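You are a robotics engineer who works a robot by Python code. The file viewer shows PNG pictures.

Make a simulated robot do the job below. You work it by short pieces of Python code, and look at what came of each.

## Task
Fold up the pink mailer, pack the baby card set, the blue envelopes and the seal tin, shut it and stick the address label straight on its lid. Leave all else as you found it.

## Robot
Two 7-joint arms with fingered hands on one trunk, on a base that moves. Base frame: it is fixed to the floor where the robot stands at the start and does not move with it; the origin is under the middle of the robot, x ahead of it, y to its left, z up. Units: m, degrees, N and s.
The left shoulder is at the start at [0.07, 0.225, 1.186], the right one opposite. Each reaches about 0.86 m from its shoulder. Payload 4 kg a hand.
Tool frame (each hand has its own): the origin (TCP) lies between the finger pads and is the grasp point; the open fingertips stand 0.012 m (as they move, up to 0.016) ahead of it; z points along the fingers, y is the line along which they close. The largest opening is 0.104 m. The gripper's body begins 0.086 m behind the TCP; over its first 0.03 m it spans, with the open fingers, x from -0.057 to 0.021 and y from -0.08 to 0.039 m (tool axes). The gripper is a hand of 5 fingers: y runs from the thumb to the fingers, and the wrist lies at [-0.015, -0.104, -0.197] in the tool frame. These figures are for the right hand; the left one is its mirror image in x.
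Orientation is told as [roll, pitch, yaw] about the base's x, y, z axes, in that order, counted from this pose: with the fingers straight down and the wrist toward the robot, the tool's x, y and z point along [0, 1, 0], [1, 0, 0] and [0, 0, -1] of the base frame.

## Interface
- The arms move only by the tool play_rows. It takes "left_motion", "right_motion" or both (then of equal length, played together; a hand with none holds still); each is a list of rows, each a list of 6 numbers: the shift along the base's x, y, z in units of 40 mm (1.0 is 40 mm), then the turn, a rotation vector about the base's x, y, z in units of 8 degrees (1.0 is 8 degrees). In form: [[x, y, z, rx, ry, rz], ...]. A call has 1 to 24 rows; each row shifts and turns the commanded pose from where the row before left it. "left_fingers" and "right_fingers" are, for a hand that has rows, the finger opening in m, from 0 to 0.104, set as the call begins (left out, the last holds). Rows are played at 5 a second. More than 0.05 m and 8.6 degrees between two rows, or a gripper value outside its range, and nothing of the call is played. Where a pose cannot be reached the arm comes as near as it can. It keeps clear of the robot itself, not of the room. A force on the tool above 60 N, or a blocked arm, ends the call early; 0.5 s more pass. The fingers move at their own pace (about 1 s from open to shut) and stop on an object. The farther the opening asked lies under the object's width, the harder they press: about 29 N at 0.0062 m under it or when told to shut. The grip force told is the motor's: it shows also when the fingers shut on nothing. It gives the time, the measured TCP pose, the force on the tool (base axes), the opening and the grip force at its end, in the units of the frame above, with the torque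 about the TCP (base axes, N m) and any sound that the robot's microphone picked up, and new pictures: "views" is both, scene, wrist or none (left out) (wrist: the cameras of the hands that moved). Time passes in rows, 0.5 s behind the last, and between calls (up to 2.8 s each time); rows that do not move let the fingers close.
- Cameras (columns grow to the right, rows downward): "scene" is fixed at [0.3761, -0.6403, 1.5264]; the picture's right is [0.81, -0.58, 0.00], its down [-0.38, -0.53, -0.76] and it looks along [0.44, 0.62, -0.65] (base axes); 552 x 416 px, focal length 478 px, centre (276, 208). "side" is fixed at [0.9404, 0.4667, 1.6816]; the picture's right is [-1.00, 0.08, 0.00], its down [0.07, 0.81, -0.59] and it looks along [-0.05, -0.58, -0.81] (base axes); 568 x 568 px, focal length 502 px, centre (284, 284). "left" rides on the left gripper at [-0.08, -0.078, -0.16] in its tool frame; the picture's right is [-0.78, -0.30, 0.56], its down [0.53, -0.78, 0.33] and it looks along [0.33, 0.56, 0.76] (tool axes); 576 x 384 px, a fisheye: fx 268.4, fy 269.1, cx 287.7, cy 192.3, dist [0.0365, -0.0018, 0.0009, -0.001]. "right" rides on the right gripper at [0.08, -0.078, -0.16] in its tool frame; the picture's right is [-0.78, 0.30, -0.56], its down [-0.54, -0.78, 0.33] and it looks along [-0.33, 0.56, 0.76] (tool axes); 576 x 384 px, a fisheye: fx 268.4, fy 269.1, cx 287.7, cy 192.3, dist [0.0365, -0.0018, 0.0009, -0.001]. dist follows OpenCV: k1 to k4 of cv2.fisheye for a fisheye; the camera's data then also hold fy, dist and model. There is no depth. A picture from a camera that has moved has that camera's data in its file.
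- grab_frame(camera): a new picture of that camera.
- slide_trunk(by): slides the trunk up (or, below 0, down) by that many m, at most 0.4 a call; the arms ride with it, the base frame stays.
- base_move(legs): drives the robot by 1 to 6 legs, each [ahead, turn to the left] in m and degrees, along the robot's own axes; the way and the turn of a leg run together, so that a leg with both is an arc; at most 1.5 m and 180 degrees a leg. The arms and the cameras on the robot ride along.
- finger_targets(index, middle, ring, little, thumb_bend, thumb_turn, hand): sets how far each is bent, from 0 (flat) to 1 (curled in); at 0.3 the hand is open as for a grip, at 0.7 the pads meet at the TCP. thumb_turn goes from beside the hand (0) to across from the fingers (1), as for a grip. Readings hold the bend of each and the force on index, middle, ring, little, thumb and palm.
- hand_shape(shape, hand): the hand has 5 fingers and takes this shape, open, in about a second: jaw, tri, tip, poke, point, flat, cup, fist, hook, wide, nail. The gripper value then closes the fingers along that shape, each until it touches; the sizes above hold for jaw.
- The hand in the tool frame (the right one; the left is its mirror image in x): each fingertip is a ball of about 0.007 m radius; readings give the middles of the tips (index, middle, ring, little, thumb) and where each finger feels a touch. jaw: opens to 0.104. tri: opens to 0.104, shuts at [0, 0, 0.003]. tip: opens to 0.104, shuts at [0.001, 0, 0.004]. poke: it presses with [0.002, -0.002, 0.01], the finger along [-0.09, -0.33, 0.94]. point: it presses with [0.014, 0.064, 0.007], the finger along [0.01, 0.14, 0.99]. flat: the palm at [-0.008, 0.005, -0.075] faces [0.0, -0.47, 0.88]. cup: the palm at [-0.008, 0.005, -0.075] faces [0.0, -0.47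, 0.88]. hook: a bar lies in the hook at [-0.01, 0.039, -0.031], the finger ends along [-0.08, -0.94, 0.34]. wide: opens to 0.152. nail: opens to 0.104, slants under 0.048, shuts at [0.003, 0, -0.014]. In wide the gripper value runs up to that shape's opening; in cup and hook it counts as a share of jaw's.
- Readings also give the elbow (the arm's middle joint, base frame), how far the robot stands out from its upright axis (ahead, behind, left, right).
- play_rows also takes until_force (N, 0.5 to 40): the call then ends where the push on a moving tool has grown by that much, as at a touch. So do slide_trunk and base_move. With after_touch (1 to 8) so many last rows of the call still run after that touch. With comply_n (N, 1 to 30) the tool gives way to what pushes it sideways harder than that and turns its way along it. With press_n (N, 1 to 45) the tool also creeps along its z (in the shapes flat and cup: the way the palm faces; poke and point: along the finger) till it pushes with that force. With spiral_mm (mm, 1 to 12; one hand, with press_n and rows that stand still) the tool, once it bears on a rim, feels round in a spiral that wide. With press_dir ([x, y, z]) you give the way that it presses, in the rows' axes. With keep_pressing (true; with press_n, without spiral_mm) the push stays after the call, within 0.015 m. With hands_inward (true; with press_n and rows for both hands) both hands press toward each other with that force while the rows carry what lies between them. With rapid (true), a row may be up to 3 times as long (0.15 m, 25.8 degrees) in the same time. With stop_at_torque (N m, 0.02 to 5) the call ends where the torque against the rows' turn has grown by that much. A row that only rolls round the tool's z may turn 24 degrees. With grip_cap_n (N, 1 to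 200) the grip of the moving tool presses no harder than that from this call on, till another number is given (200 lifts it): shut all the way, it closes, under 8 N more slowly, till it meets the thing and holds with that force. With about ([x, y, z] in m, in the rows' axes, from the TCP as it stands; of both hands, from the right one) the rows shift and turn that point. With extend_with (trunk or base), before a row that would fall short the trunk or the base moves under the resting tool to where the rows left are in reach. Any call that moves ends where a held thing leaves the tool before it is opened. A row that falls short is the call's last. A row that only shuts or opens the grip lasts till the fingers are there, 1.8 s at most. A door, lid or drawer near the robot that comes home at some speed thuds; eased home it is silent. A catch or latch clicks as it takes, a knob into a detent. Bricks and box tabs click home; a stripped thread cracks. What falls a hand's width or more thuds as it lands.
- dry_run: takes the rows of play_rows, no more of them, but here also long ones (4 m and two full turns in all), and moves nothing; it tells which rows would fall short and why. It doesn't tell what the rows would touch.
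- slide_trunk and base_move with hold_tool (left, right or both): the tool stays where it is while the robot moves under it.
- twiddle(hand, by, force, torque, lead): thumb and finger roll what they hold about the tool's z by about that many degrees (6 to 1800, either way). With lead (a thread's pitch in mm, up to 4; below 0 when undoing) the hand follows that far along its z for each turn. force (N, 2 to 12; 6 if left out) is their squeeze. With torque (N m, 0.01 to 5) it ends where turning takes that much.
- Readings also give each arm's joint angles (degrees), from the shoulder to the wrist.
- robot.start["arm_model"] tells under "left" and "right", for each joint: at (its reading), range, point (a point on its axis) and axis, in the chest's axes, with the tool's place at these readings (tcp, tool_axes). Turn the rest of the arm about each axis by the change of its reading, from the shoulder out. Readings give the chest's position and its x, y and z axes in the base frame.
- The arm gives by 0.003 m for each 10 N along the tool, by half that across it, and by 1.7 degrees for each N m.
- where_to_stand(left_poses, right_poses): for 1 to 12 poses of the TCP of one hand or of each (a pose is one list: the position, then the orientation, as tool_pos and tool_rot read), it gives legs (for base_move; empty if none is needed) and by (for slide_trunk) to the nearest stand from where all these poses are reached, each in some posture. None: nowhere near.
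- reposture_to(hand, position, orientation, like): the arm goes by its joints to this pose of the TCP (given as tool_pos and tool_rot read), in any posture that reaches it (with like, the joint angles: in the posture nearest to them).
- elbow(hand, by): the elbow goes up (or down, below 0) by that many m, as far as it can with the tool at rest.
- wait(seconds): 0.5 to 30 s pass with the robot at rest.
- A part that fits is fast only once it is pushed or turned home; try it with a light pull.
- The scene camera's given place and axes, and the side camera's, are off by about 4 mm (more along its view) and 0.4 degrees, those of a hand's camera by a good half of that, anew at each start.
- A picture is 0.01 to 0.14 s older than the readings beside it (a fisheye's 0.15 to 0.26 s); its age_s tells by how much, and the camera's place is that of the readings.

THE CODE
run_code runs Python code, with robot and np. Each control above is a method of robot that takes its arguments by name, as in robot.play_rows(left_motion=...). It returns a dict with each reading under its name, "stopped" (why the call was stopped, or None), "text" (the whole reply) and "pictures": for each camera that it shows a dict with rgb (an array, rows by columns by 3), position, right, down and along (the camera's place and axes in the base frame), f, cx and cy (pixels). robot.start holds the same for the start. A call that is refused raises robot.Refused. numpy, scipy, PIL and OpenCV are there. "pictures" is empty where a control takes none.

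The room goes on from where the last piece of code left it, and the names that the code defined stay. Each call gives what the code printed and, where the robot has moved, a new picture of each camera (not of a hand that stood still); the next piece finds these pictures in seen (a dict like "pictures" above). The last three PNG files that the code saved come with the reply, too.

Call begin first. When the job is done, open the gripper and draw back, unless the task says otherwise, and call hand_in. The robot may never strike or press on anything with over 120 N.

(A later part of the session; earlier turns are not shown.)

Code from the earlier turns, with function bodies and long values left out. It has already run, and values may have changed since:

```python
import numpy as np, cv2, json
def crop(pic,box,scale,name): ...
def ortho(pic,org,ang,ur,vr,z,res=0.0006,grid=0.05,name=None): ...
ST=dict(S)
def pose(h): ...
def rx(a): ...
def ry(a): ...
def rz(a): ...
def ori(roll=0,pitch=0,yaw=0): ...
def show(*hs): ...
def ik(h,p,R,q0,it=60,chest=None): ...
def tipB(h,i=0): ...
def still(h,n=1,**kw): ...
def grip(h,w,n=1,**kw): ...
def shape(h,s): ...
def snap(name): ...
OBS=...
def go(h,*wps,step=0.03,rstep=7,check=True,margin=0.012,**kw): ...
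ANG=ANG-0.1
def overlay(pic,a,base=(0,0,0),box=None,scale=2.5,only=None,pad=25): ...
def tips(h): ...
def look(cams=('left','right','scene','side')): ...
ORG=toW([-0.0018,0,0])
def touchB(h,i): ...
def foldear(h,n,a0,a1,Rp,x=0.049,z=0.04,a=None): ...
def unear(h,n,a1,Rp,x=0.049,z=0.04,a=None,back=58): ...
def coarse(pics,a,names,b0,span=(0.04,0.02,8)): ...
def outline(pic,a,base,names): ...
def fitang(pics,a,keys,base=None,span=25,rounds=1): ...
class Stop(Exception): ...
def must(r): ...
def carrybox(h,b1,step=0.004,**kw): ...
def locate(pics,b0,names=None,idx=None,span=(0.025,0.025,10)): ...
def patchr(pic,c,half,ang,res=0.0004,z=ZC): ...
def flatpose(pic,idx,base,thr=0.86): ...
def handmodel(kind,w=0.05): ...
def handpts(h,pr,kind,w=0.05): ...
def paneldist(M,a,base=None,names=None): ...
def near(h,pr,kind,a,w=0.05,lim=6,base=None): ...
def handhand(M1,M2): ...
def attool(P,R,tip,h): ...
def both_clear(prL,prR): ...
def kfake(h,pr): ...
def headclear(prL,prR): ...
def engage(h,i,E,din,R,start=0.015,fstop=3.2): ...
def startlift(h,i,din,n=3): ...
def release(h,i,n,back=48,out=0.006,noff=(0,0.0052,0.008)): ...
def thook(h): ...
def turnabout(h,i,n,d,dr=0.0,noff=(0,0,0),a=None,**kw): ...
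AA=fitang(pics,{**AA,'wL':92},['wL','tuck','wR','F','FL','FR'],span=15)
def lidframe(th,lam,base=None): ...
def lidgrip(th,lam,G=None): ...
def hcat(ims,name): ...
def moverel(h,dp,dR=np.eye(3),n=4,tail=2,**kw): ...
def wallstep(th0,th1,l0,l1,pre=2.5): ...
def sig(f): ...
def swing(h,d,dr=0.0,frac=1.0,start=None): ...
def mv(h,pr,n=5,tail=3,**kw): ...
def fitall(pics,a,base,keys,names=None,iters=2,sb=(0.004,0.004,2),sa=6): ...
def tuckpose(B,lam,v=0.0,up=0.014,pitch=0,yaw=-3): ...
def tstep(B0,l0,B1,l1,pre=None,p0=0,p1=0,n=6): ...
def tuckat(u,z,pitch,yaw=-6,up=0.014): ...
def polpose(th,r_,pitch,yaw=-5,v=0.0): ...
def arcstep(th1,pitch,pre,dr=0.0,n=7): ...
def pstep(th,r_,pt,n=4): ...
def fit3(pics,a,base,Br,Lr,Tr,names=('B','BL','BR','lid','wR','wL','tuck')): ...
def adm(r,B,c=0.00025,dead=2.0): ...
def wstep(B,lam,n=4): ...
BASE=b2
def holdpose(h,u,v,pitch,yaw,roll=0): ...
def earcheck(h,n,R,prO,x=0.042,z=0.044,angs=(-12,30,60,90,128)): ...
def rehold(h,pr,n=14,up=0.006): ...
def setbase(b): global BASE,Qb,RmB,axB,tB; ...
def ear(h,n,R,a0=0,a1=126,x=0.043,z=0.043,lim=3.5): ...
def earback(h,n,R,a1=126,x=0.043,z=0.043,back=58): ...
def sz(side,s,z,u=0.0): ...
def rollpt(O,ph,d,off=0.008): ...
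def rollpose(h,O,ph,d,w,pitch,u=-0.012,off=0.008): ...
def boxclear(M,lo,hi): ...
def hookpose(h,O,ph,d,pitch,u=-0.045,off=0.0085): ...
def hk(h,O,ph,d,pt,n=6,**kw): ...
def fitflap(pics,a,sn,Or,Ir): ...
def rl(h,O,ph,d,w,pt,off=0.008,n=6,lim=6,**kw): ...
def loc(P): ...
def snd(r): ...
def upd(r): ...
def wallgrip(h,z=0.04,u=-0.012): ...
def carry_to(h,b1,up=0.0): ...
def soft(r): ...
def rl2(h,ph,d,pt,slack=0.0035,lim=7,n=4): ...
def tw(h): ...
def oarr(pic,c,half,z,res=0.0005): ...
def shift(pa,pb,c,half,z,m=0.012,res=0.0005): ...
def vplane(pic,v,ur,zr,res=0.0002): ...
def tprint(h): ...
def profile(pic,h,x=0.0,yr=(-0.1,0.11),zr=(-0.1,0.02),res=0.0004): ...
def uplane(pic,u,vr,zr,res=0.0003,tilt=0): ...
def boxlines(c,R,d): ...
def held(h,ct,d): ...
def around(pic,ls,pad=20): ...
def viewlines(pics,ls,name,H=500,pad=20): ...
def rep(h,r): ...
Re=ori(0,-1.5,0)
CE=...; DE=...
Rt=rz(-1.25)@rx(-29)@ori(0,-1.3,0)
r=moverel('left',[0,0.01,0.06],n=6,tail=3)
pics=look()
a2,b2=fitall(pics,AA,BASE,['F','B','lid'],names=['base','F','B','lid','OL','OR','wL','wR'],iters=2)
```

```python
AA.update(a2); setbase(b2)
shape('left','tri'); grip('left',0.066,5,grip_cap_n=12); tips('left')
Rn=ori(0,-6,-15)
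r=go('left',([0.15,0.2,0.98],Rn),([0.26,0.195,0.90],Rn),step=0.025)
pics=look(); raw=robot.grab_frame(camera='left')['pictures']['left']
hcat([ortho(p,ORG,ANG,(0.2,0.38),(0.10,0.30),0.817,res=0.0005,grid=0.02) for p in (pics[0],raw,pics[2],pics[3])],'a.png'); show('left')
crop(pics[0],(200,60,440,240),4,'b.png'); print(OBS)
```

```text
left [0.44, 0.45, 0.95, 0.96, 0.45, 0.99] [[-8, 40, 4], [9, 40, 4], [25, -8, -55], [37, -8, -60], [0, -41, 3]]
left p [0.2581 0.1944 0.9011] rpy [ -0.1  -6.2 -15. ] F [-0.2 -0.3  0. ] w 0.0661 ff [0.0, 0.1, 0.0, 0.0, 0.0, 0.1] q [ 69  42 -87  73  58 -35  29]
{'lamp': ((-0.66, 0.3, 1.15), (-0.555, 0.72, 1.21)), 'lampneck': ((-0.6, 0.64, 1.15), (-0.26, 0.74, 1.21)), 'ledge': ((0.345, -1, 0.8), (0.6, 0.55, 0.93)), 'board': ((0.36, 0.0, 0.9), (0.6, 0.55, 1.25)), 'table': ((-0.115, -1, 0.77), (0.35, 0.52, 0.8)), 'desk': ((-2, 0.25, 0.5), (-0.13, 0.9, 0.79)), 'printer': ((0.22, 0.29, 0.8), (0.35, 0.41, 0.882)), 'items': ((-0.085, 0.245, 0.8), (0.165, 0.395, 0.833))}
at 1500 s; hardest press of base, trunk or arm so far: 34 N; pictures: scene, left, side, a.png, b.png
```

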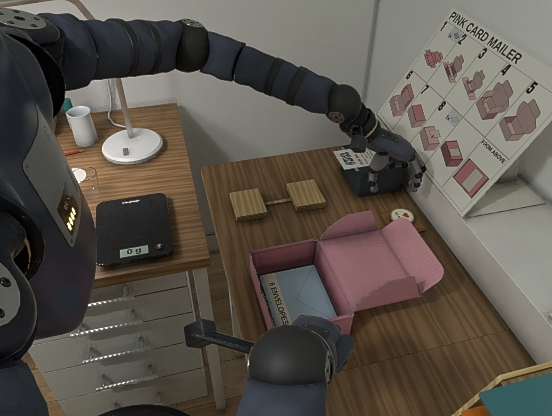

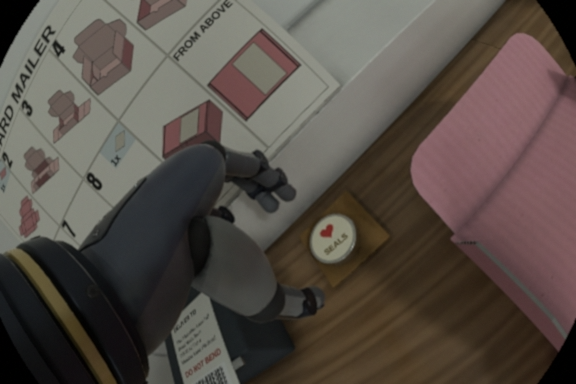

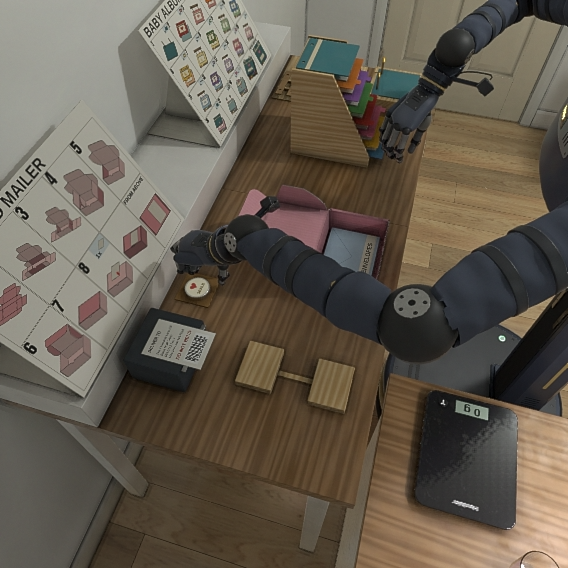

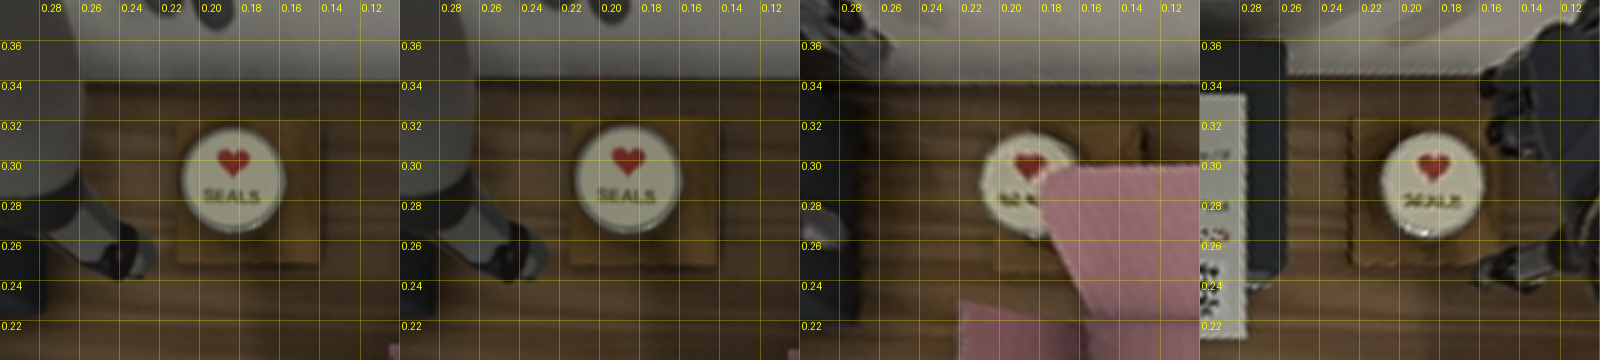

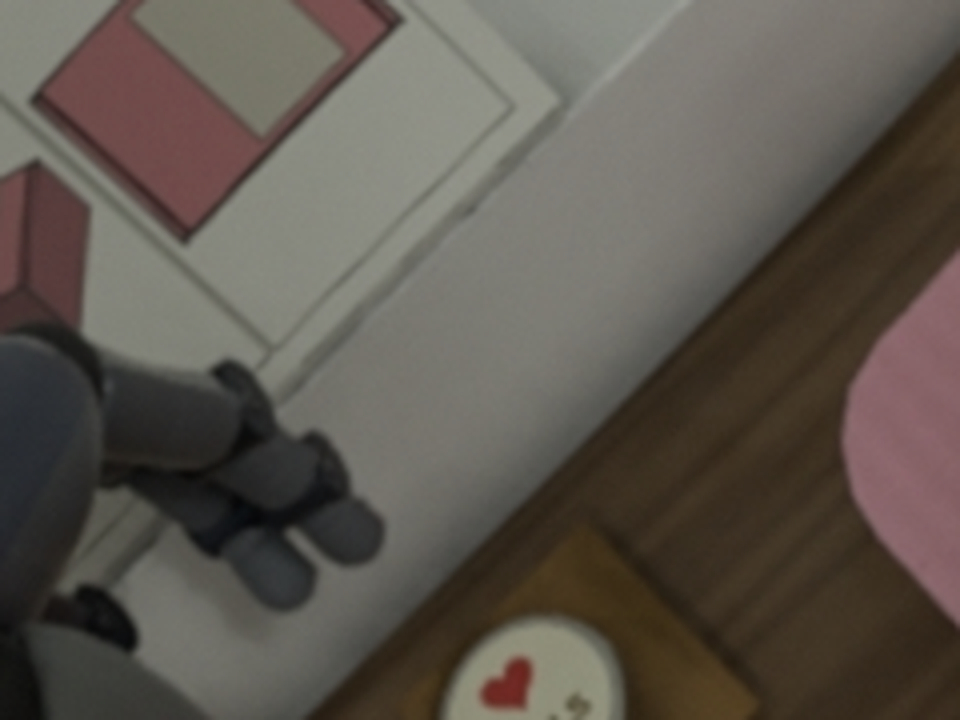

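```python
def trimodel(w):
    A=handmodel('jaw',w); B=handmodel('tip',w)
    return np.vstack([A[np.isin(A[:,4],[0,1,4,5])],B[np.isin(B[:,4],[2,3])]])
def place(M,h,pr):
    M=M.copy()
    if h=='left': M[:,0]*=-1
    M[:,:3]=pr[0]+M[:,:3]@pr[1].T; return M
res=[]
for yaw in (-30,-15,0,15,30,45,60,75):
  for lean in (0,5,10,15,20):
    R=ry(-lean)@ori(0,0,yaw)
    if R[0,2]<0: R=ry(lean)@ori(0,0,yaw)
    P=np.array([0.289,0.185,0.811])-R@np.array([0.001,0,0.0035])
    M=place(trimodel(0.062),'left',(P,R))
    tz=[(P+R@np.array(t)/1000)[2] for t in([-8,33,4],[9,33,4],[0,-33,3])]
    q,e,k=ik('left',P,R,ST['left_joint angles'],200)
    wr=P+R@np.array([0.015,-0.104,-0.197])
    print(yaw,lean,'ledge',boxclear(M,(0.346,-1,0.7),(0.6,1,0.93)),'lid',min(v[0] for v in paneldist(M,AA).values()),'tipz',np.round((np.array(tz)-0.811)*1000),'e',round(e,4),'reach',round(np.linalg.norm(wr-[-0.365,0.175,1.26]),3),np.round(q).astype(int))
print(ST['chest position'],ST['trunk travel left (down, up)'])
hcat([uplane(pics[0],0.346,(0.05,0.3),(0.78,0.95),res=0.0005),uplane(pics[2],0.346,(0.05,0.3),(0.78,0.95),res=0.0005),uplane(pics[3],0.346,(0.05,0.3),(0.78,0.95),res=0.0005)],'a.png')
```

```text
-30 0 ledge -6 lid 74.0 tipz [-1. -1.  0.] e 0.0 reach 0.627 [ 64  22 -81  33  98 -35 -32]
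-30 5 ledge -2 lid 69.6 tipz [ 2.  2. -2.] e 0.0 reach 0.615 [ 63  26 -84  41  95 -28 -27]
-30 10 ledge 2 lid 65.4 tipz [ 4.  5. -5.] e 0.0001 reach 0.604 [ 63  29 -88  47  92 -20 -22]
-30 15 ledge 4 lid 61.3 tipz [ 6.  8. -7.] e 0.0001 reach 0.595 [ 65  31 -97  51  88 -11 -13]
-30 20 ledge 6 lid 57.5 tipz [ 8. 11. -9.] e 0.0001 reach 0.589 [ 63  33 -97  55  57  -5  16]
-15 0 ledge -9 lid 69.6 tipz [-1. -1.  0.] e 0.0002 reach 0.612 [ 65  25 -88  43  76 -31   7]
-15 5 ledge -5 lid 67.4 tipz [ 2.  2. -2.] e 0.0001 reach 0.601 [ 64  28 -89  49  66 -26  17]
-15 10 ledge -1 lid 64.0 tipz [ 5.  5. -5.] e 0.0001 reach 0.591 [ 62  30 -88  54  51 -22  30]
-15 15 ledge 1 lid 61.2 tipz [ 7.  8. -8.] e 0.0 reach 0.583 [ 58  32 -84  57  35 -20  41]
-15 20 ledge 4 lid 58.3 tipz [ 10.  11. -11.] e 0.0 reach 0.577 [ 52  33 -76  59  19 -19  49]
0 0 ledge -8 lid 61.6 tipz [-1. -1.  0.] e 0.0 reach 0.604 [ 64  25 -87  47  54 -36  39]
0 5 ledge -4 lid 59.6 tipz [ 2.  2. -2.] e 0.0 reach 0.593 [ 62  27 -86  53  42 -34  49]
0 10 ledge 0 lid 56.0 tipz [ 5.  5. -5.] e 0.0 reach 0.583 [ 59  29 -83  57  30 -32  57]
0 15 ledge 2 lid 50.4 tipz [ 8.  8. -8.] e 0.0001 reach 0.576 [ 55  30 -78  60  17 -31  64]
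0 20 ledge 4 lid 46.5 tipz [ 11.  11. -11.] e 0.0 reach 0.571 [ 49  31 -72  62   4 -30  70]
15 0 ledge -4 lid 54.3 tipz [-1. -1.  0.] e 0.0001 reach 0.603 [ 63  22 -85  47  41 -46  60]
15 5 ledge 0 lid 51.9 tipz [ 2.  2. -2.] e 0.0001 reach 0.592 [ 61  25 -83  53  31 -45  68]
15 10 ledge 4 lid 46.0 tipz [ 5.  5. -5.] e 0.0 reach 0.583 [ 57  26 -80  57  21 -44  74]
15 15 ledge 6 lid 39.1 tipz [ 8.  7. -8.] e 0.0 reach 0.576 [ 54  27 -76  60  10 -43  80]
15 20 ledge 8 lid 34.1 tipz [ 11.  10. -10.] e 0.0 reach 0.571 [ 49  28 -71  62  -1 -42  86]
30 0 ledge 4 lid 45.3 tipz [-1. -1.  0.] e 0.0 reach 0.611 [ 63  18 -82  44  35 -55  74]
30 5 ledge 6 lid 42.0 tipz [ 2.  2. -2.] e 0.0 reach 0.599 [ 60  20 -80  50  26 -55  81]
30 10 ledge 8 lid 39.5 tipz [ 5.  4. -4.] e 0.0001 reach 0.589 [ 57  22 -78  54  17 -54  87]
30 15 ledge 10 lid 32.1 tipz [ 8.  6. -7.] e 0.0 reach 0.581 [ 54  24 -75  58   8 -53  92]
30 20 ledge 13 lid 25.1 tipz [11.  8. -9.] e 0.0 reach 0.576 [ 50  24 -71  60  -1 -52  97]
45 0 ledge 11 lid 37.9 tipz [-1. -1.  0.] e 0.0 reach 0.625 [ 63  11 -80  34  32 -62  85]
45 5 ledge 12 lid 34.5 tipz [ 2.  1. -1.] e 0.0001 reach 0.612 [ 61  15 -78  43  24 -63  92]
45 10 ledge 14 lid 31.5 tipz [ 5.  3. -3.] e 0.0 reach 0.602 [ 58  17 -76  48  17 -63  97]
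45 15 ledge 16 lid 29.2 tipz [ 7.  4. -5.] e 0.0 reach 0.593 [ 55  19 -73  52   9 -62 102]
45 20 ledge 18 lid 22.2 tipz [10.  6. -7.] e 0.0001 reach 0.586 [ 51  20 -70  56   1 -61 107]
60 0 ledge 19 lid 35.0 tipz [-1. -1.  0.] e 0.0014 reach 0.644 [ 66  -4 -76   7  31 -61  89]
60 5 ledge 21 lid 30.0 tipz [ 2.  0. -1.] e 0.0002 reach 0.631 [ 62   6 -75  29  24 -68  99]
60 10 ledge 22 lid 26.5 tipz [ 4.  1. -2.] e 0.0001 reach 0.619 [ 59  10 -74  38  18 -69 106]
60 15 ledge 24 lid 23.7 tipz [ 6.  2. -4.] e 0.0 reach 0.609 [ 56  13 -71  44  11 -69 111]
60 20 ledge 26 lid 17.9 tipz [ 8.  3. -5.] e 0.0001 reach 0.601 [ 53  15 -69  49   4 -68 116]
75 0 ledge 30 lid 32.9 tipz [-1. -1.  0.] e 0.0203 reach 0.668 [ 67  -6 -77   3  32 -67 100]
75 5 ledge 31 lid 28.9 tipz [ 1. -0. -0.] e 0.0094 reach 0.653 [ 66  -6 -75   4  28 -65 104]
75 10 ledge 32 lid 25.0 tipz [ 3. -0. -1.] e 0.0002 reach 0.64 [ 63  -1 -71  16  20 -68 111]
75 15 ledge 33 lid 21.7 tipz [ 4. -0. -1.] e 0.0 reach 0.629 [ 59   5 -69  31  14 -72 118]
75 20 ledge 34 lid 13.8 tipz [ 5. -0. -2.] e 0.0 reach 0.618 [ 56   9 -67  38   8 -73 124]
[0.3099, -0.1211, 1.2612] [-0.755, 0.185]
at 1500 s; hardest press of base, trunk or arm so far: 34 N; pictures: a.png
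```

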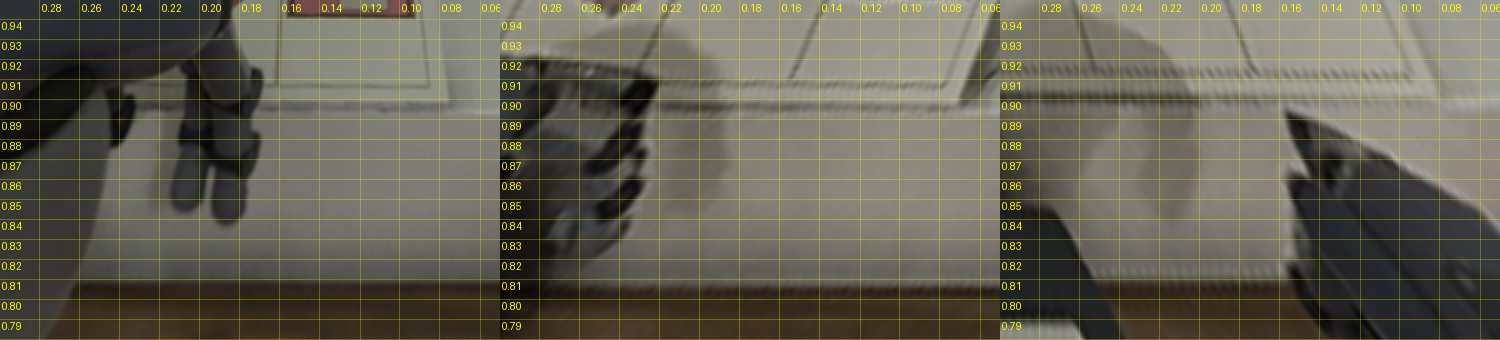

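```python
Rn=ry(-5)@ori(0,0,45)
if Rn[0,2]<0: Rn=ry(5)@ori(0,0,45)
TC=np.array([0.289,0.185,0.812]); Pn=TC-Rn@np.array([0.0005,0,0.0035])
r=go('left',([0.26,0.195,0.93],Rn),(Pn+[-0.006,0,0.10],Rn),(Pn+[-0.002,0,0.035],Rn),step=0.015,margin=0.008); still('left',2)
pics=look(); raw=robot.grab_frame(camera='left')['pictures']['left']
hcat([ortho(p,ORG,ANG,(0.22,0.36),(0.12,0.26),0.817,res=0.0003,grid=0.02) for p in (pics[0],raw,pics[3])],'a.png'); show('left')
crop(pics[0],(220,120,420,320),4,'b.png')
```

```text
left p [0.2862 0.1848 0.8502] rpy [-3.5 -3.6 45.3] F [-0.3  0.1  0.6] w 0.0661 ff [0.0, 0.0, 0.0, 0.0, 0.0, 0.0] q [ 64  19 -80  52  28 -68  92]
at 1505 s; hardest press of base, trunk or arm so far: 34 N; pictures: scene, left, side, a.png, b.png
```

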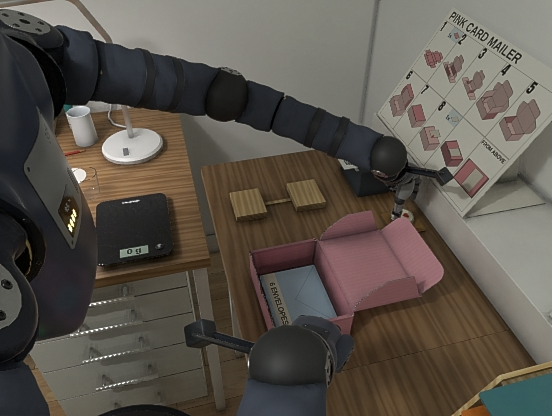

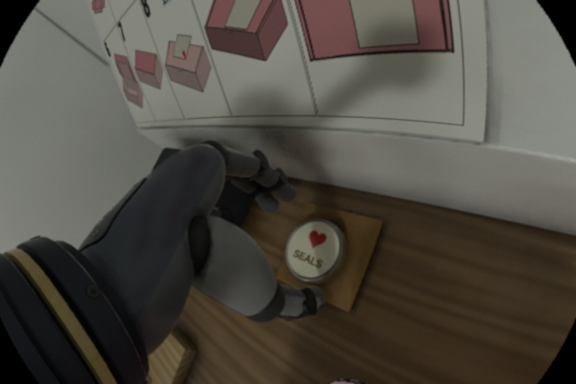

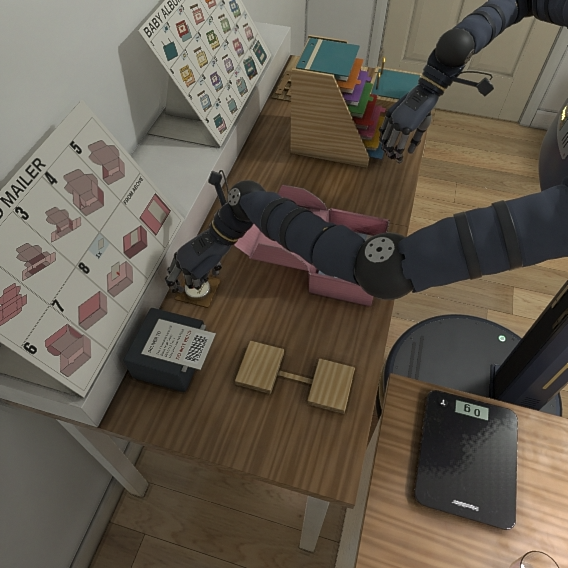

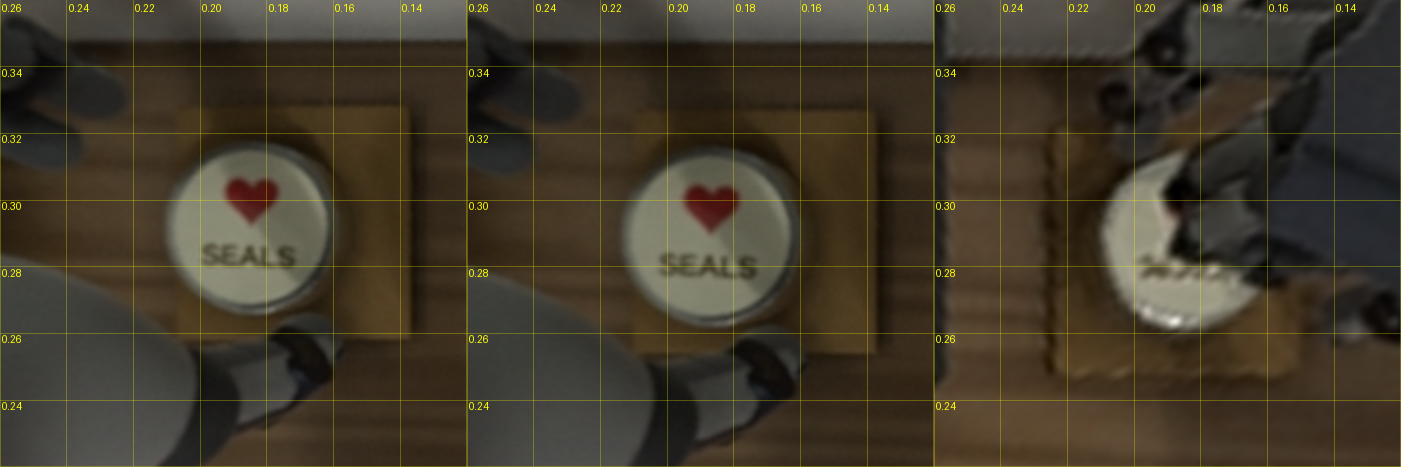

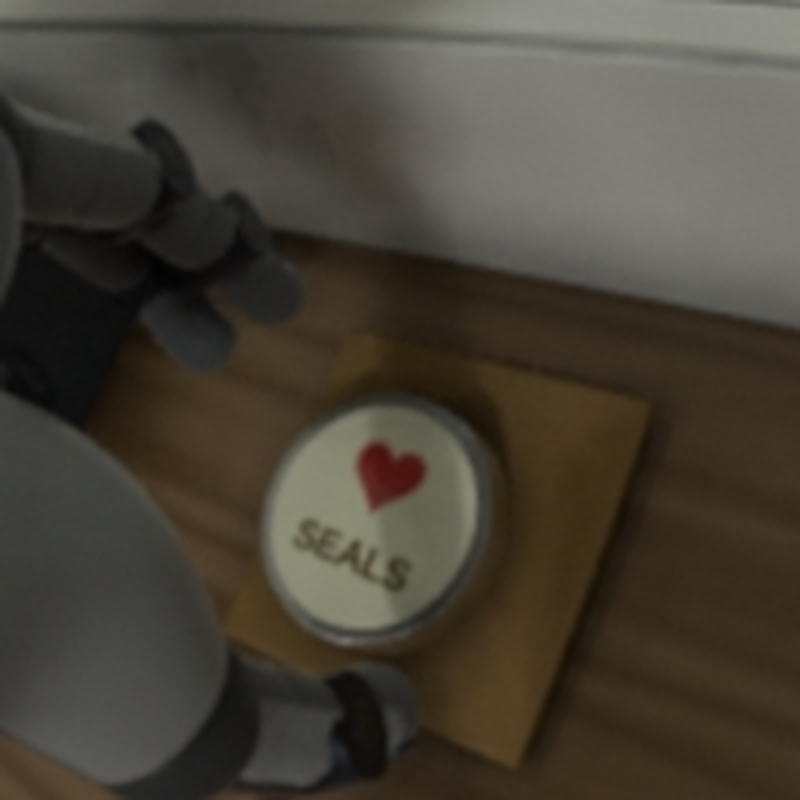

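```python
TC=np.array([0.2905,0.186,0.8125]); Pn=TC-Rn@np.array([0.0005,0,0.0035])
r=go('left',(Pn,Rn),step=0.004,until_force=2,margin=-0.01); still('left',3); show('left'); tprint('left')
if not r['stopped']:
    grip('left',0.03,8,grip_cap_n=10); show('left'); tprint('left'); tips('left'); PG=pose('left')
    r=moverel('left',[-0.002,0,0.02],n=5,tail=3); show('left'); tprint('left')
    pl=snap('left'); crop(pl,(220,120,420,320),4,'b.png')
```

```text
STOPPED: stopped in row 9 (left hand): the force on the tool changed by as much as was asked; the commanded pose now lies on the row's line, as far along as the tool got
left p [0.29   0.1859 0.8188] rpy [-3.5 -3.6 45.2] F [-1.2 -0.4  1.7] w 0.0662 ff [0.0, 0.0, 0.1, 0.0, 0.6, 0.0] q [ 62  15 -81  43  27 -63  92]
ff [0.0, 0.0, 0.1, 0.0, 0.6, 0.0] w 0.0662 tips [[0.3242, 0.2093, 0.8177], [0.3125, 0.2204, 0.8171], [0.262, 0.1984, 0.8717], [0.2617, 0.1569, 0.8134]]
touch [None, None, None, [0.2549, 0.1575, 0.8049]]
at 1508 s; hardest press of base, trunk or arm so far: 34 N; pictures: scene, left, side
```

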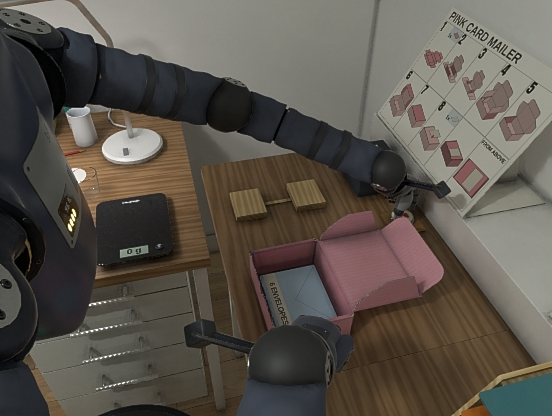

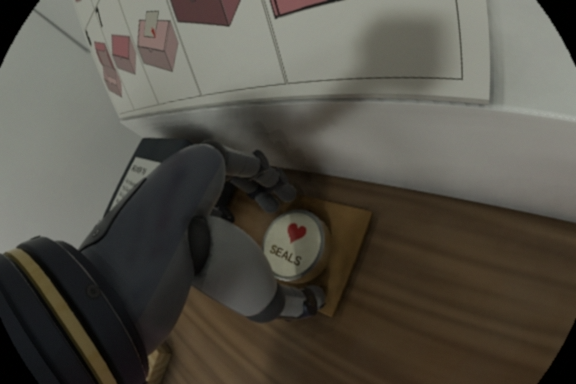

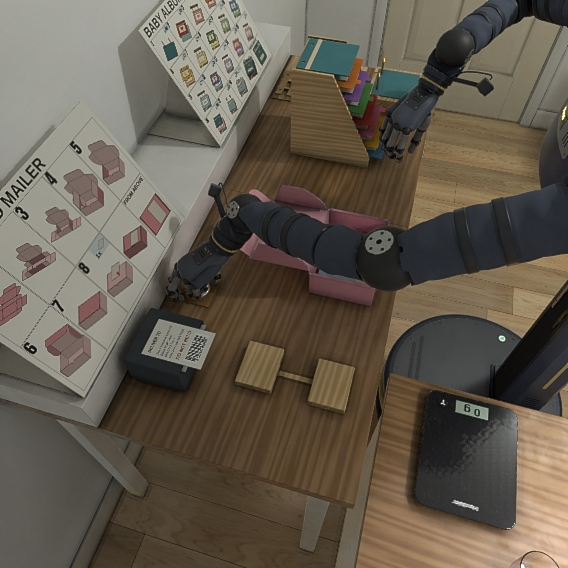

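```python
p,R=pose('left'); T=tipB('left',4); R2=R@rx(3.8); P2=T+[0,0,0.0012]-R2@np.array(ST['left_fingertips'][4])
r=mv('left',(P2,R2),n=3,tail=3); rep('left',r); tprint('left')
grip('left',0.03,8,grip_cap_n=10); show('left'); tprint('left'); tips('left'); PG=pose('left')
r=moverel('left',[-0.002,0,0.02],n=5,tail=3); show('left'); tprint('left')
pl=snap('left'); crop(pl,(220,120,420,320),4,'b.png')
```

```text
[0.2914 0.1868 0.8156] F [-0.3 -0.1  0.7] M [0.05 0.01 0.01] [0.1, 0.5, 0.0, 0.1, 0.0, 0.0]
ff [0.1, 0.5, 0.0, 0.1, 0.0, 0.0] w 0.0659 tips [[0.3256, 0.2098, 0.8118], [0.3139, 0.221, 0.8112], [0.2659, 0.2021, 0.869], [0.2628, 0.1577, 0.8129]]
touch [None, [0.3159, 0.2185, 0.8029], None, None]
left p [0.2914 0.1867 0.8157] rpy [-3.6  0.2 44.8] F [1.3 1.4 2.4] w 0.0438 ff [4.5, 6.9, 0.0, 0.0, 9.6, 0.0] q [ 63  15 -79  40  32 -61  87]
ff [4.5, 6.9, 0.0, 0.0, 9.6, 0.0] w 0.0438 tips [[0.3187, 0.2003, 0.8125], [0.3064, 0.2145, 0.8106], [0.2677, 0.2032, 0.879], [0.27, 0.1656, 0.8118]]
touch [[0.3137, 0.1992, 0.8121], [0.3045, 0.2116, 0.8085], None, [0.2741, 0.1691, 0.8131]]
left [0.53, 0.53, 1.0, 1.0, 0.54, 1.0] [[-9, 29, 4], [10, 30, 4], [24, -6, -65], [36, -6, -70], [0, -30, 4]]
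left p [0.2897 0.1872 0.8367] rpy [-3.6  0.3 44.8] F [ 0.3 -1.3  0.7] w 0.0444 ff [4.4, 5.0, 0.0, 0.0, 9.5, 0.0] q [ 64  17 -79  45  32 -65  88]
ff [4.4, 5.0, 0.0, 0.0, 9.5, 0.0] w 0.0444 tips [[0.317, 0.2007, 0.8334], [0.3047, 0.215, 0.8316], [0.266, 0.2037, 0.9], [0.2683, 0.1661, 0.8328]]
touch [[0.3122, 0.1995, 0.8331], [0.3025, 0.2091, 0.8318], None, [0.272, 0.1696, 0.8338]]
at 1513 s; hardest press of base, trunk or arm so far: 34 N; pictures: scene, left, side, b.png
```

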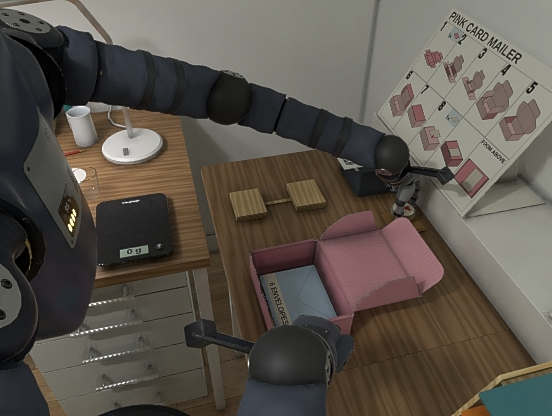

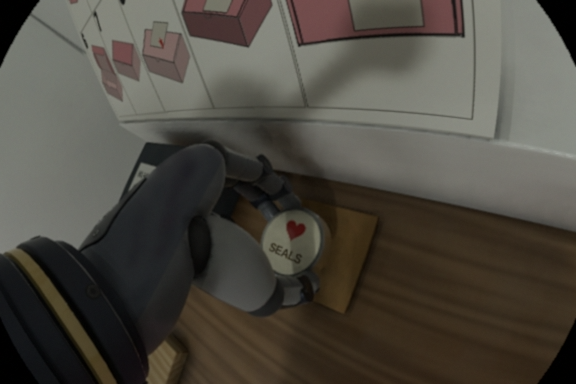

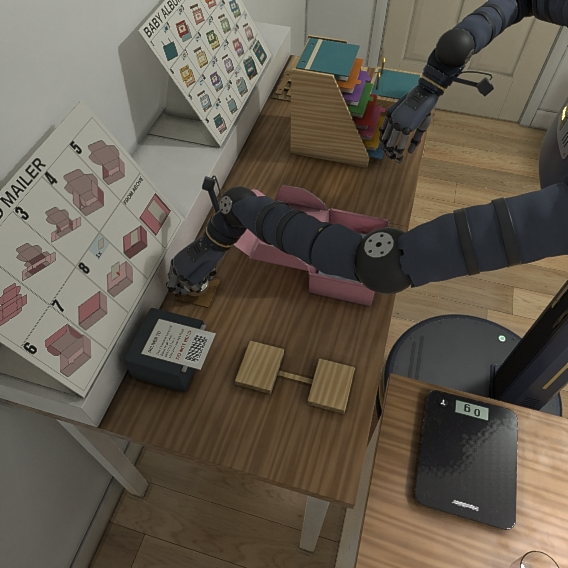

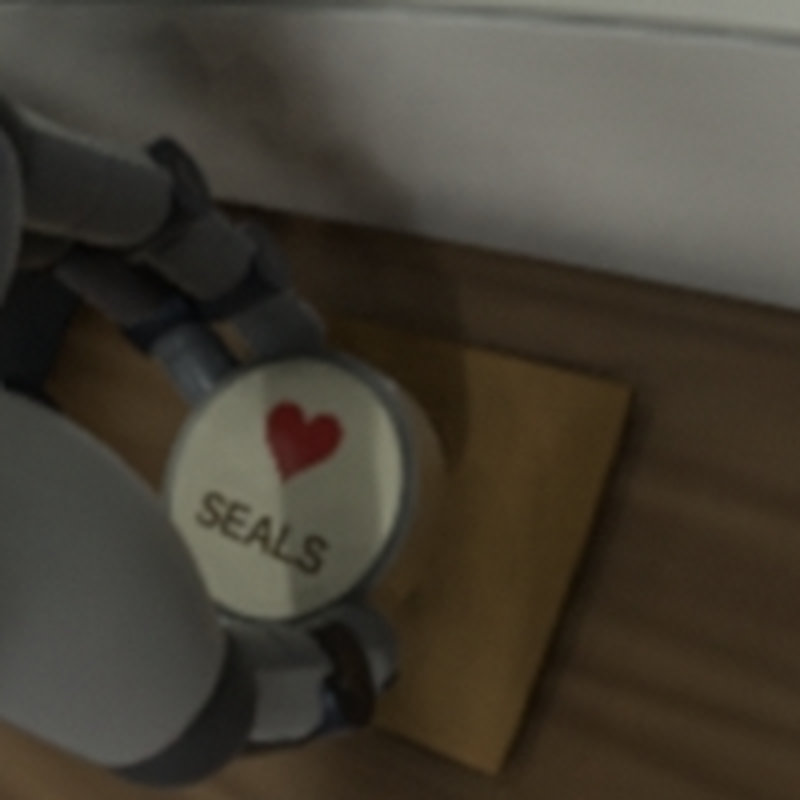

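```python
Rg=PG[1]; Rp=rz(-40)@Rg
r=go('left',([0.275,0.187,0.95],Rg),([0.15,0.18,0.975],rz(-20)@Rg),([0.0,0.06,0.965],Rp),([-0.013,0.0234,0.93],Rp),([-0.013,0.0234,0.855],Rp),step=0.02,margin=0.006); still('left',2); show('left')
print(paneldist(place(trimodel(0.05),'left',([-0.013,0.0234,0.8375],Rp)),AA,names=['F','B','IL','IR','wL','wR']))
r=go('left',([-0.013,0.0234,0.832],Rp),step=0.003,until_force=2,margin=-0.01); r=still('left',3); rep('left',r); tprint('left')
```

```text
left p [-0.0128  0.0234  0.8538] rpy [-3.5  0.4  4.8] F [ 0.3  0.2 -0.4] w 0.0441 ff [5.2, 5.0, 0.1, 0.0, 9.6, 0.0] q [ 53  35 -93 122  14 -86  98]
{'F': (np.float64(8.9), 'T2.0'), 'B': (np.float64(19.2), 'M1.2'), 'wL': (np.float64(66.8), 'M1.0'), 'IL': (np.float64(38.2), 'L1.0'), 'wR': (np.float64(85.1), 'I1.5'), 'IR': (np.float64(77.1), 'T1.0')}
STOPPED: stopped in row 8 (left hand): the force on the tool changed by as much as was asked; the commanded pose now lies on the row's line, as far along as the tool got
[-0.0128  0.0238  0.8361] F [0.2 0.  0.7] M [-0.01 -0.03  0.01] [4.7, 5.7, 0.0, 0.1, 9.6, 0.1]
ff [4.7, 5.7, 0.0, 0.1, 9.6, 0.1] w 0.0443 tips [[0.0166, 0.0174, 0.833], [0.0165, 0.0354, 0.8312], [-0.0192, 0.0522, 0.8999], [-0.0428, 0.0215, 0.832]]
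touch [[0.0123, 0.0183, 0.8322], [0.0127, 0.0331, 0.8302], None, [-0.0371, 0.0216, 0.8332]]
at 1523 s; hardest press of base, trunk or arm so far: 34 N; pictures: scene, left, side
```

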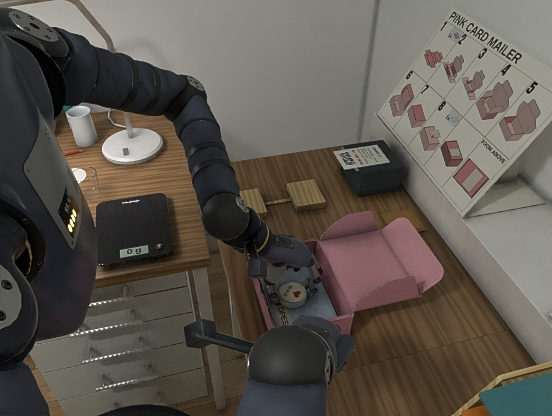

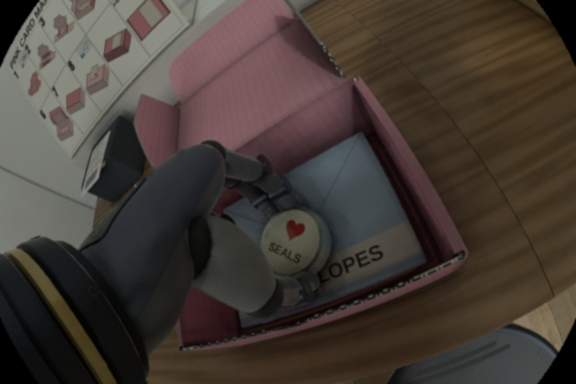

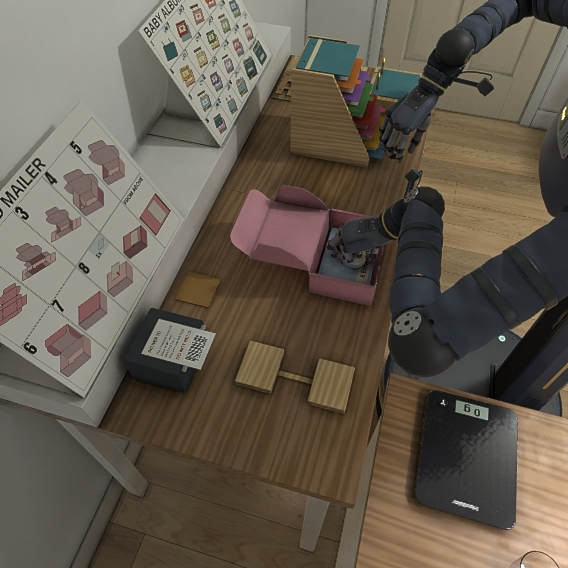

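```python
r=grip('left',0.060,6); rep('left',r)
r=moverel('left',[0,0,0.003],n=1,tail=2)
r=moverel('left',[0,0,-0.008],n=4,tail=2,until_force=1.5); r=still('left',4); rep('left',r); tprint('left')
pa=look()
r=moverel('left',[0,0.007,0],n=4,tail=4,press_n=2.0,press_dir=[0,0,-1]); rep('left',r)
pb=look()
hcat([ortho(p,ORG,ANG,(-0.10,0.08),(-0.09,0.13),0.8243,res=0.0005,grid=0.02) for p in (pa[0],pb[0],pa[2],pb[2])],'a.png')
hcat([ortho(p,ORG,ANG,(-0.10,0.08),(-0.09,0.13),0.865,res=0.0005,grid=0.02) for p in (pa[0],pb[0],pa[3],pb[3])],'b.png')
```

```text
[-0.0127  0.0238  0.836 ] F [-0.1 -0.1  0.2] M [ 0.   -0.05  0.02] [0.0, 0.2, 0.0, 0.1, 0.1, 0.0]
STOPPED: stopped in row 4 (left hand): the force on the tool changed by as much as was asked; the commanded pose now lies on the row's line, as far along as the tool got
[-0.0128  0.0235  0.8373] F [ 0.2 -0.1  1. ] M [-0.01 -0.03  0.  ] [0.0, 0.9, 0.1, 0.0, 0.0, 0.0]
ff [0.0, 0.9, 0.1, 0.0, 0.0, 0.0] w 0.0591 tips [[0.025, 0.0171, 0.8345], [0.0232, 0.0355, 0.832], [-0.0219, 0.051, 0.8901], [-0.0505, 0.0197, 0.834]]
touch [None, [0.0223, 0.0388, 0.825], None, None]
[-0.0137  0.0301  0.8364] F [-0.1 -0.6  2.2] M [ 0.02 -0.06 -0.02] [0.1, 2.9, 0.0, 0.0, 0.0, 0.0]
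at 1531 s; hardest press of base, trunk or arm so far: 34 N; pictures: scene, left, side, a.png, b.png
```

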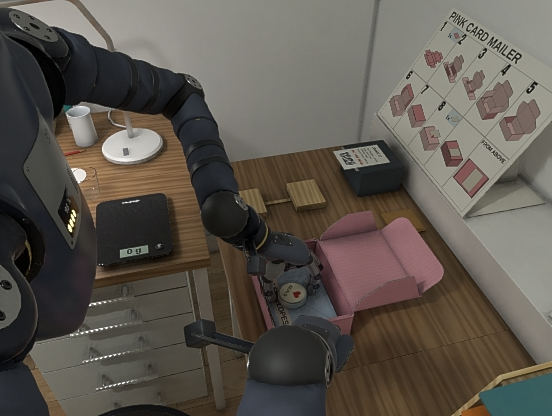

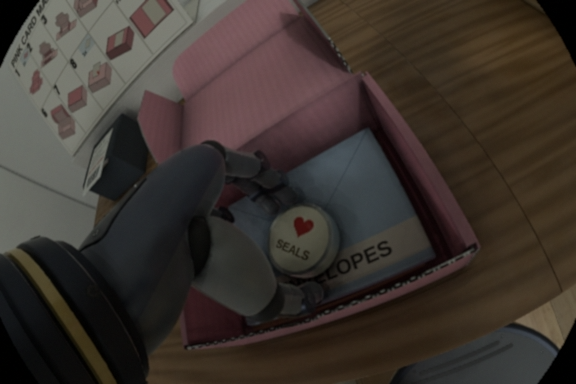

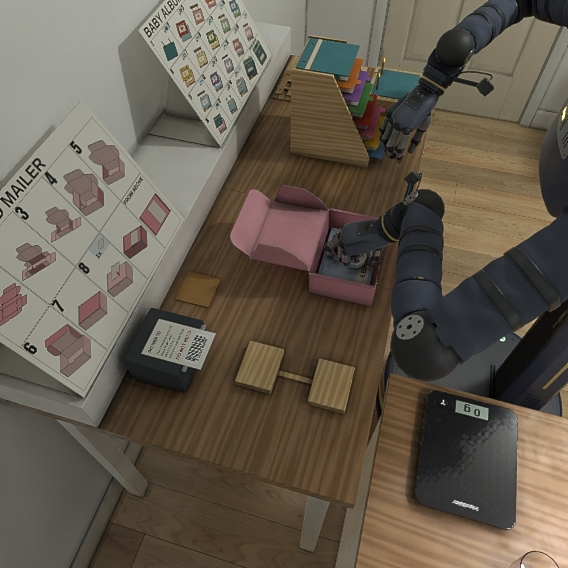

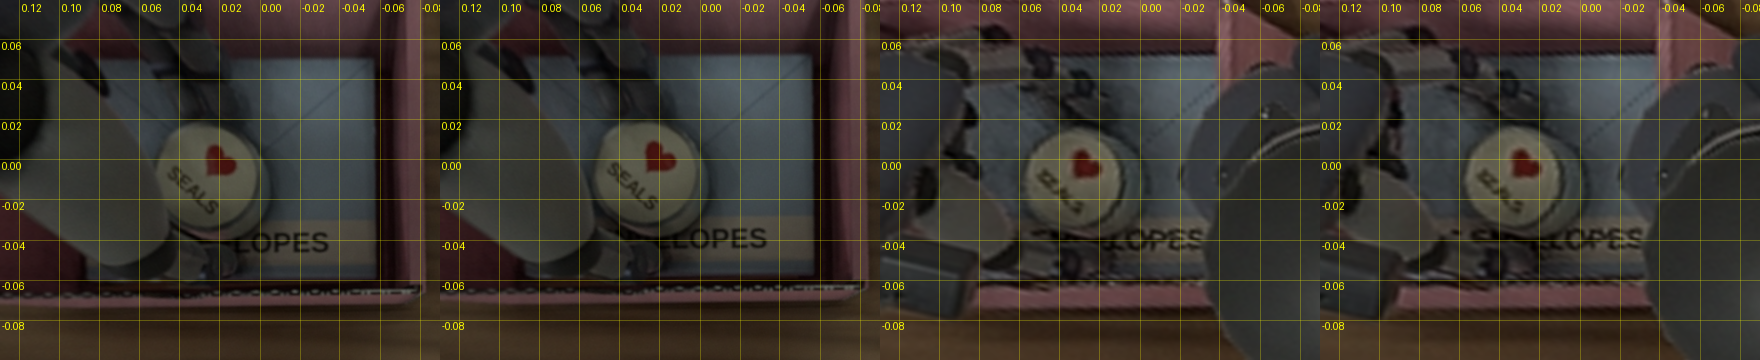

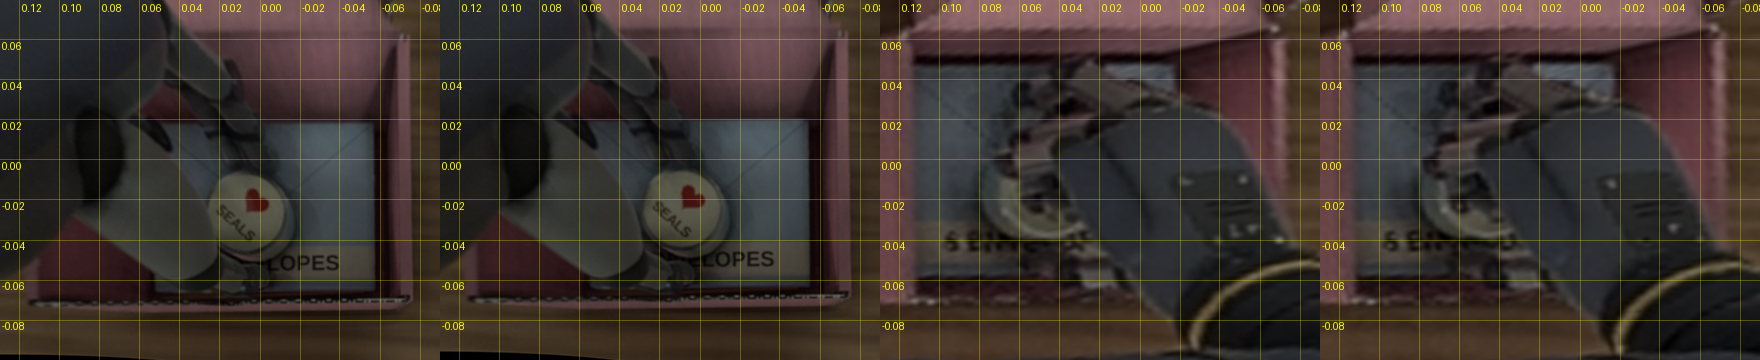

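```python
tprint('left')
r=moverel('left',[0,0.006,0],n=4,tail=4,press_n=2.5,press_dir=[0,0,-1]); rep('left',r); tprint('left')
pb=look()
hcat([ortho(p,ORG,ANG,(-0.10,0.08),(-0.09,0.13),0.8243,res=0.0005,grid=0.02) for p in (pa[0],pb[0],pa[2],pb[2])],'a.png')
hcat([ortho(p,ORG,ANG,(-0.10,0.08),(-0.09,0.13),0.865,res=0.0005,grid=0.02) for p in (pa[0],pb[0],pa[3],pb[3])],'b.png')
```

```text
ff [0.0, 2.8, 0.0, 0.0, 0.1, 0.0] w 0.0597 tips [[0.0244, 0.0239, 0.834], [0.0226, 0.0413, 0.8321], [-0.0227, 0.0577, 0.8896], [-0.0511, 0.0265, 0.8334]]
touch [None, [0.0225, 0.045, 0.8236], None, None]
[-0.0129  0.0351  0.8365] F [ 0.3 -0.6  2.1] M [ 0.06 -0.14 -0.03] [0.0, 3.5, 0.1, 0.0, 0.1, 0.1]
ff [0.0, 3.5, 0.1, 0.0, 0.1, 0.1] w 0.0597 tips [[0.025, 0.0286, 0.8337], [0.0233, 0.046, 0.8318], [-0.022, 0.0625, 0.8893], [-0.0505, 0.0313, 0.8331]]
touch [None, [0.0235, 0.0505, 0.8232], None, None]
at 1534 s; hardest press of base, trunk or arm so far: 34 N; pictures: scene, left, side, a.png, b.png
```

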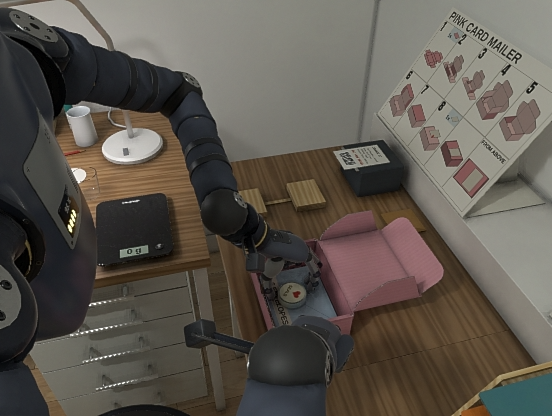

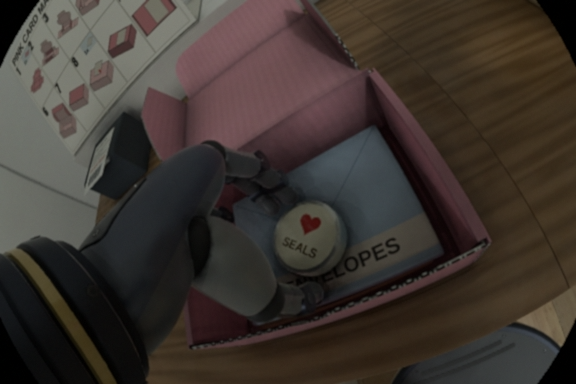

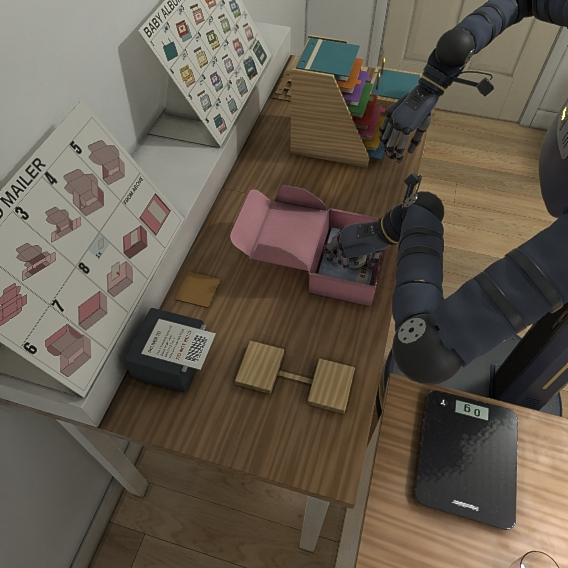

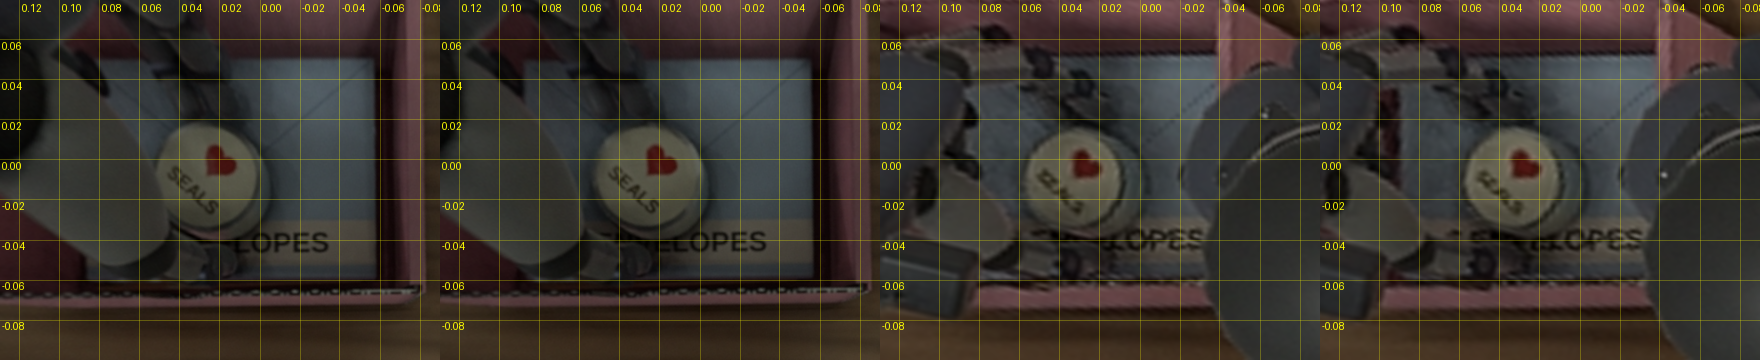

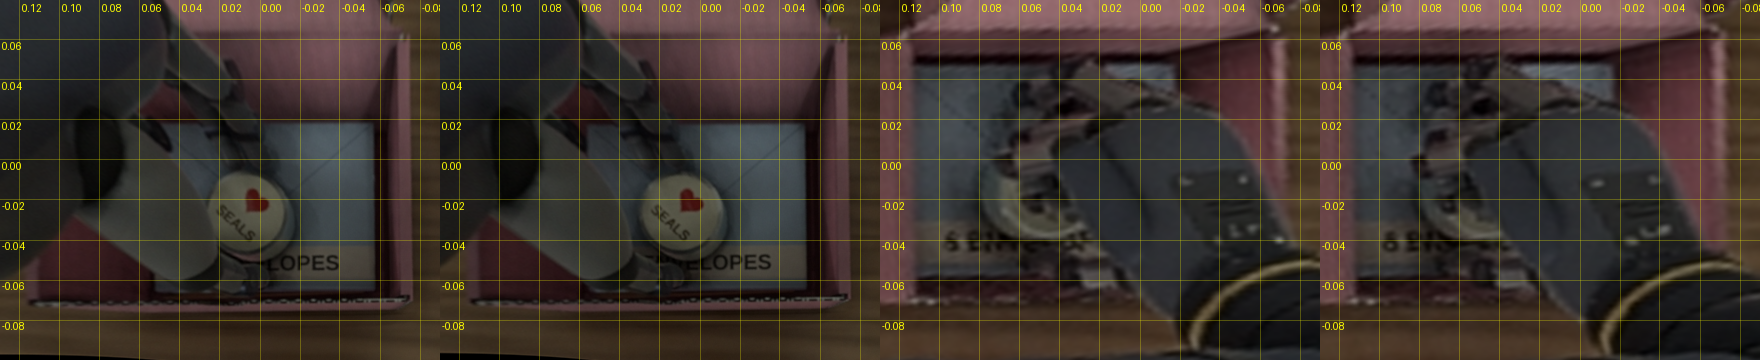

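```python
moverel('left',[0,0,0.004],n=1,tail=1); moverel('left',[0,-0.008,0],n=2,tail=1)
go('left',([-0.013,0.027,0.93],None),step=0.012)
go('left',([0.02,0.19,1.0],ori(0,0,0)),step=0.025)
shape('left','jaw'); grip('left',0.04,4,grip_cap_n=20)
go('right',([-0.03,-0.13,1.0],ori(0,0,30)),step=0.025)
pics=look(); a2,b2=fitall(pics,AA,BASE,['F','B','lid','tuck','wL','wR'],names=['base','F','B','lid','OL','OR','wL','wR','tuck'],iters=3)
ONLY=['F','B','OL','OR','lid','wL','wR','tuck']
hcat([overlay(p,a2,b2,scale=3,only=ONLY) for p in pics[:2]],'a.png'); hcat([overlay(p,a2,b2,scale=3.5,only=ONLY) for p in pics[2:]],'b.png')
```

```text
[-0.0065  0.0234  0.75  ] {'F': 90.0, 'B': 81.0, 'lid': -81.0, 'tuck': 41.0, 'wL': 86.0, 'wR': 94.0}
at 1544 s; hardest press of base, trunk or arm so far: 34 N; pictures: scene, right, left, side, a.png, b.png
```

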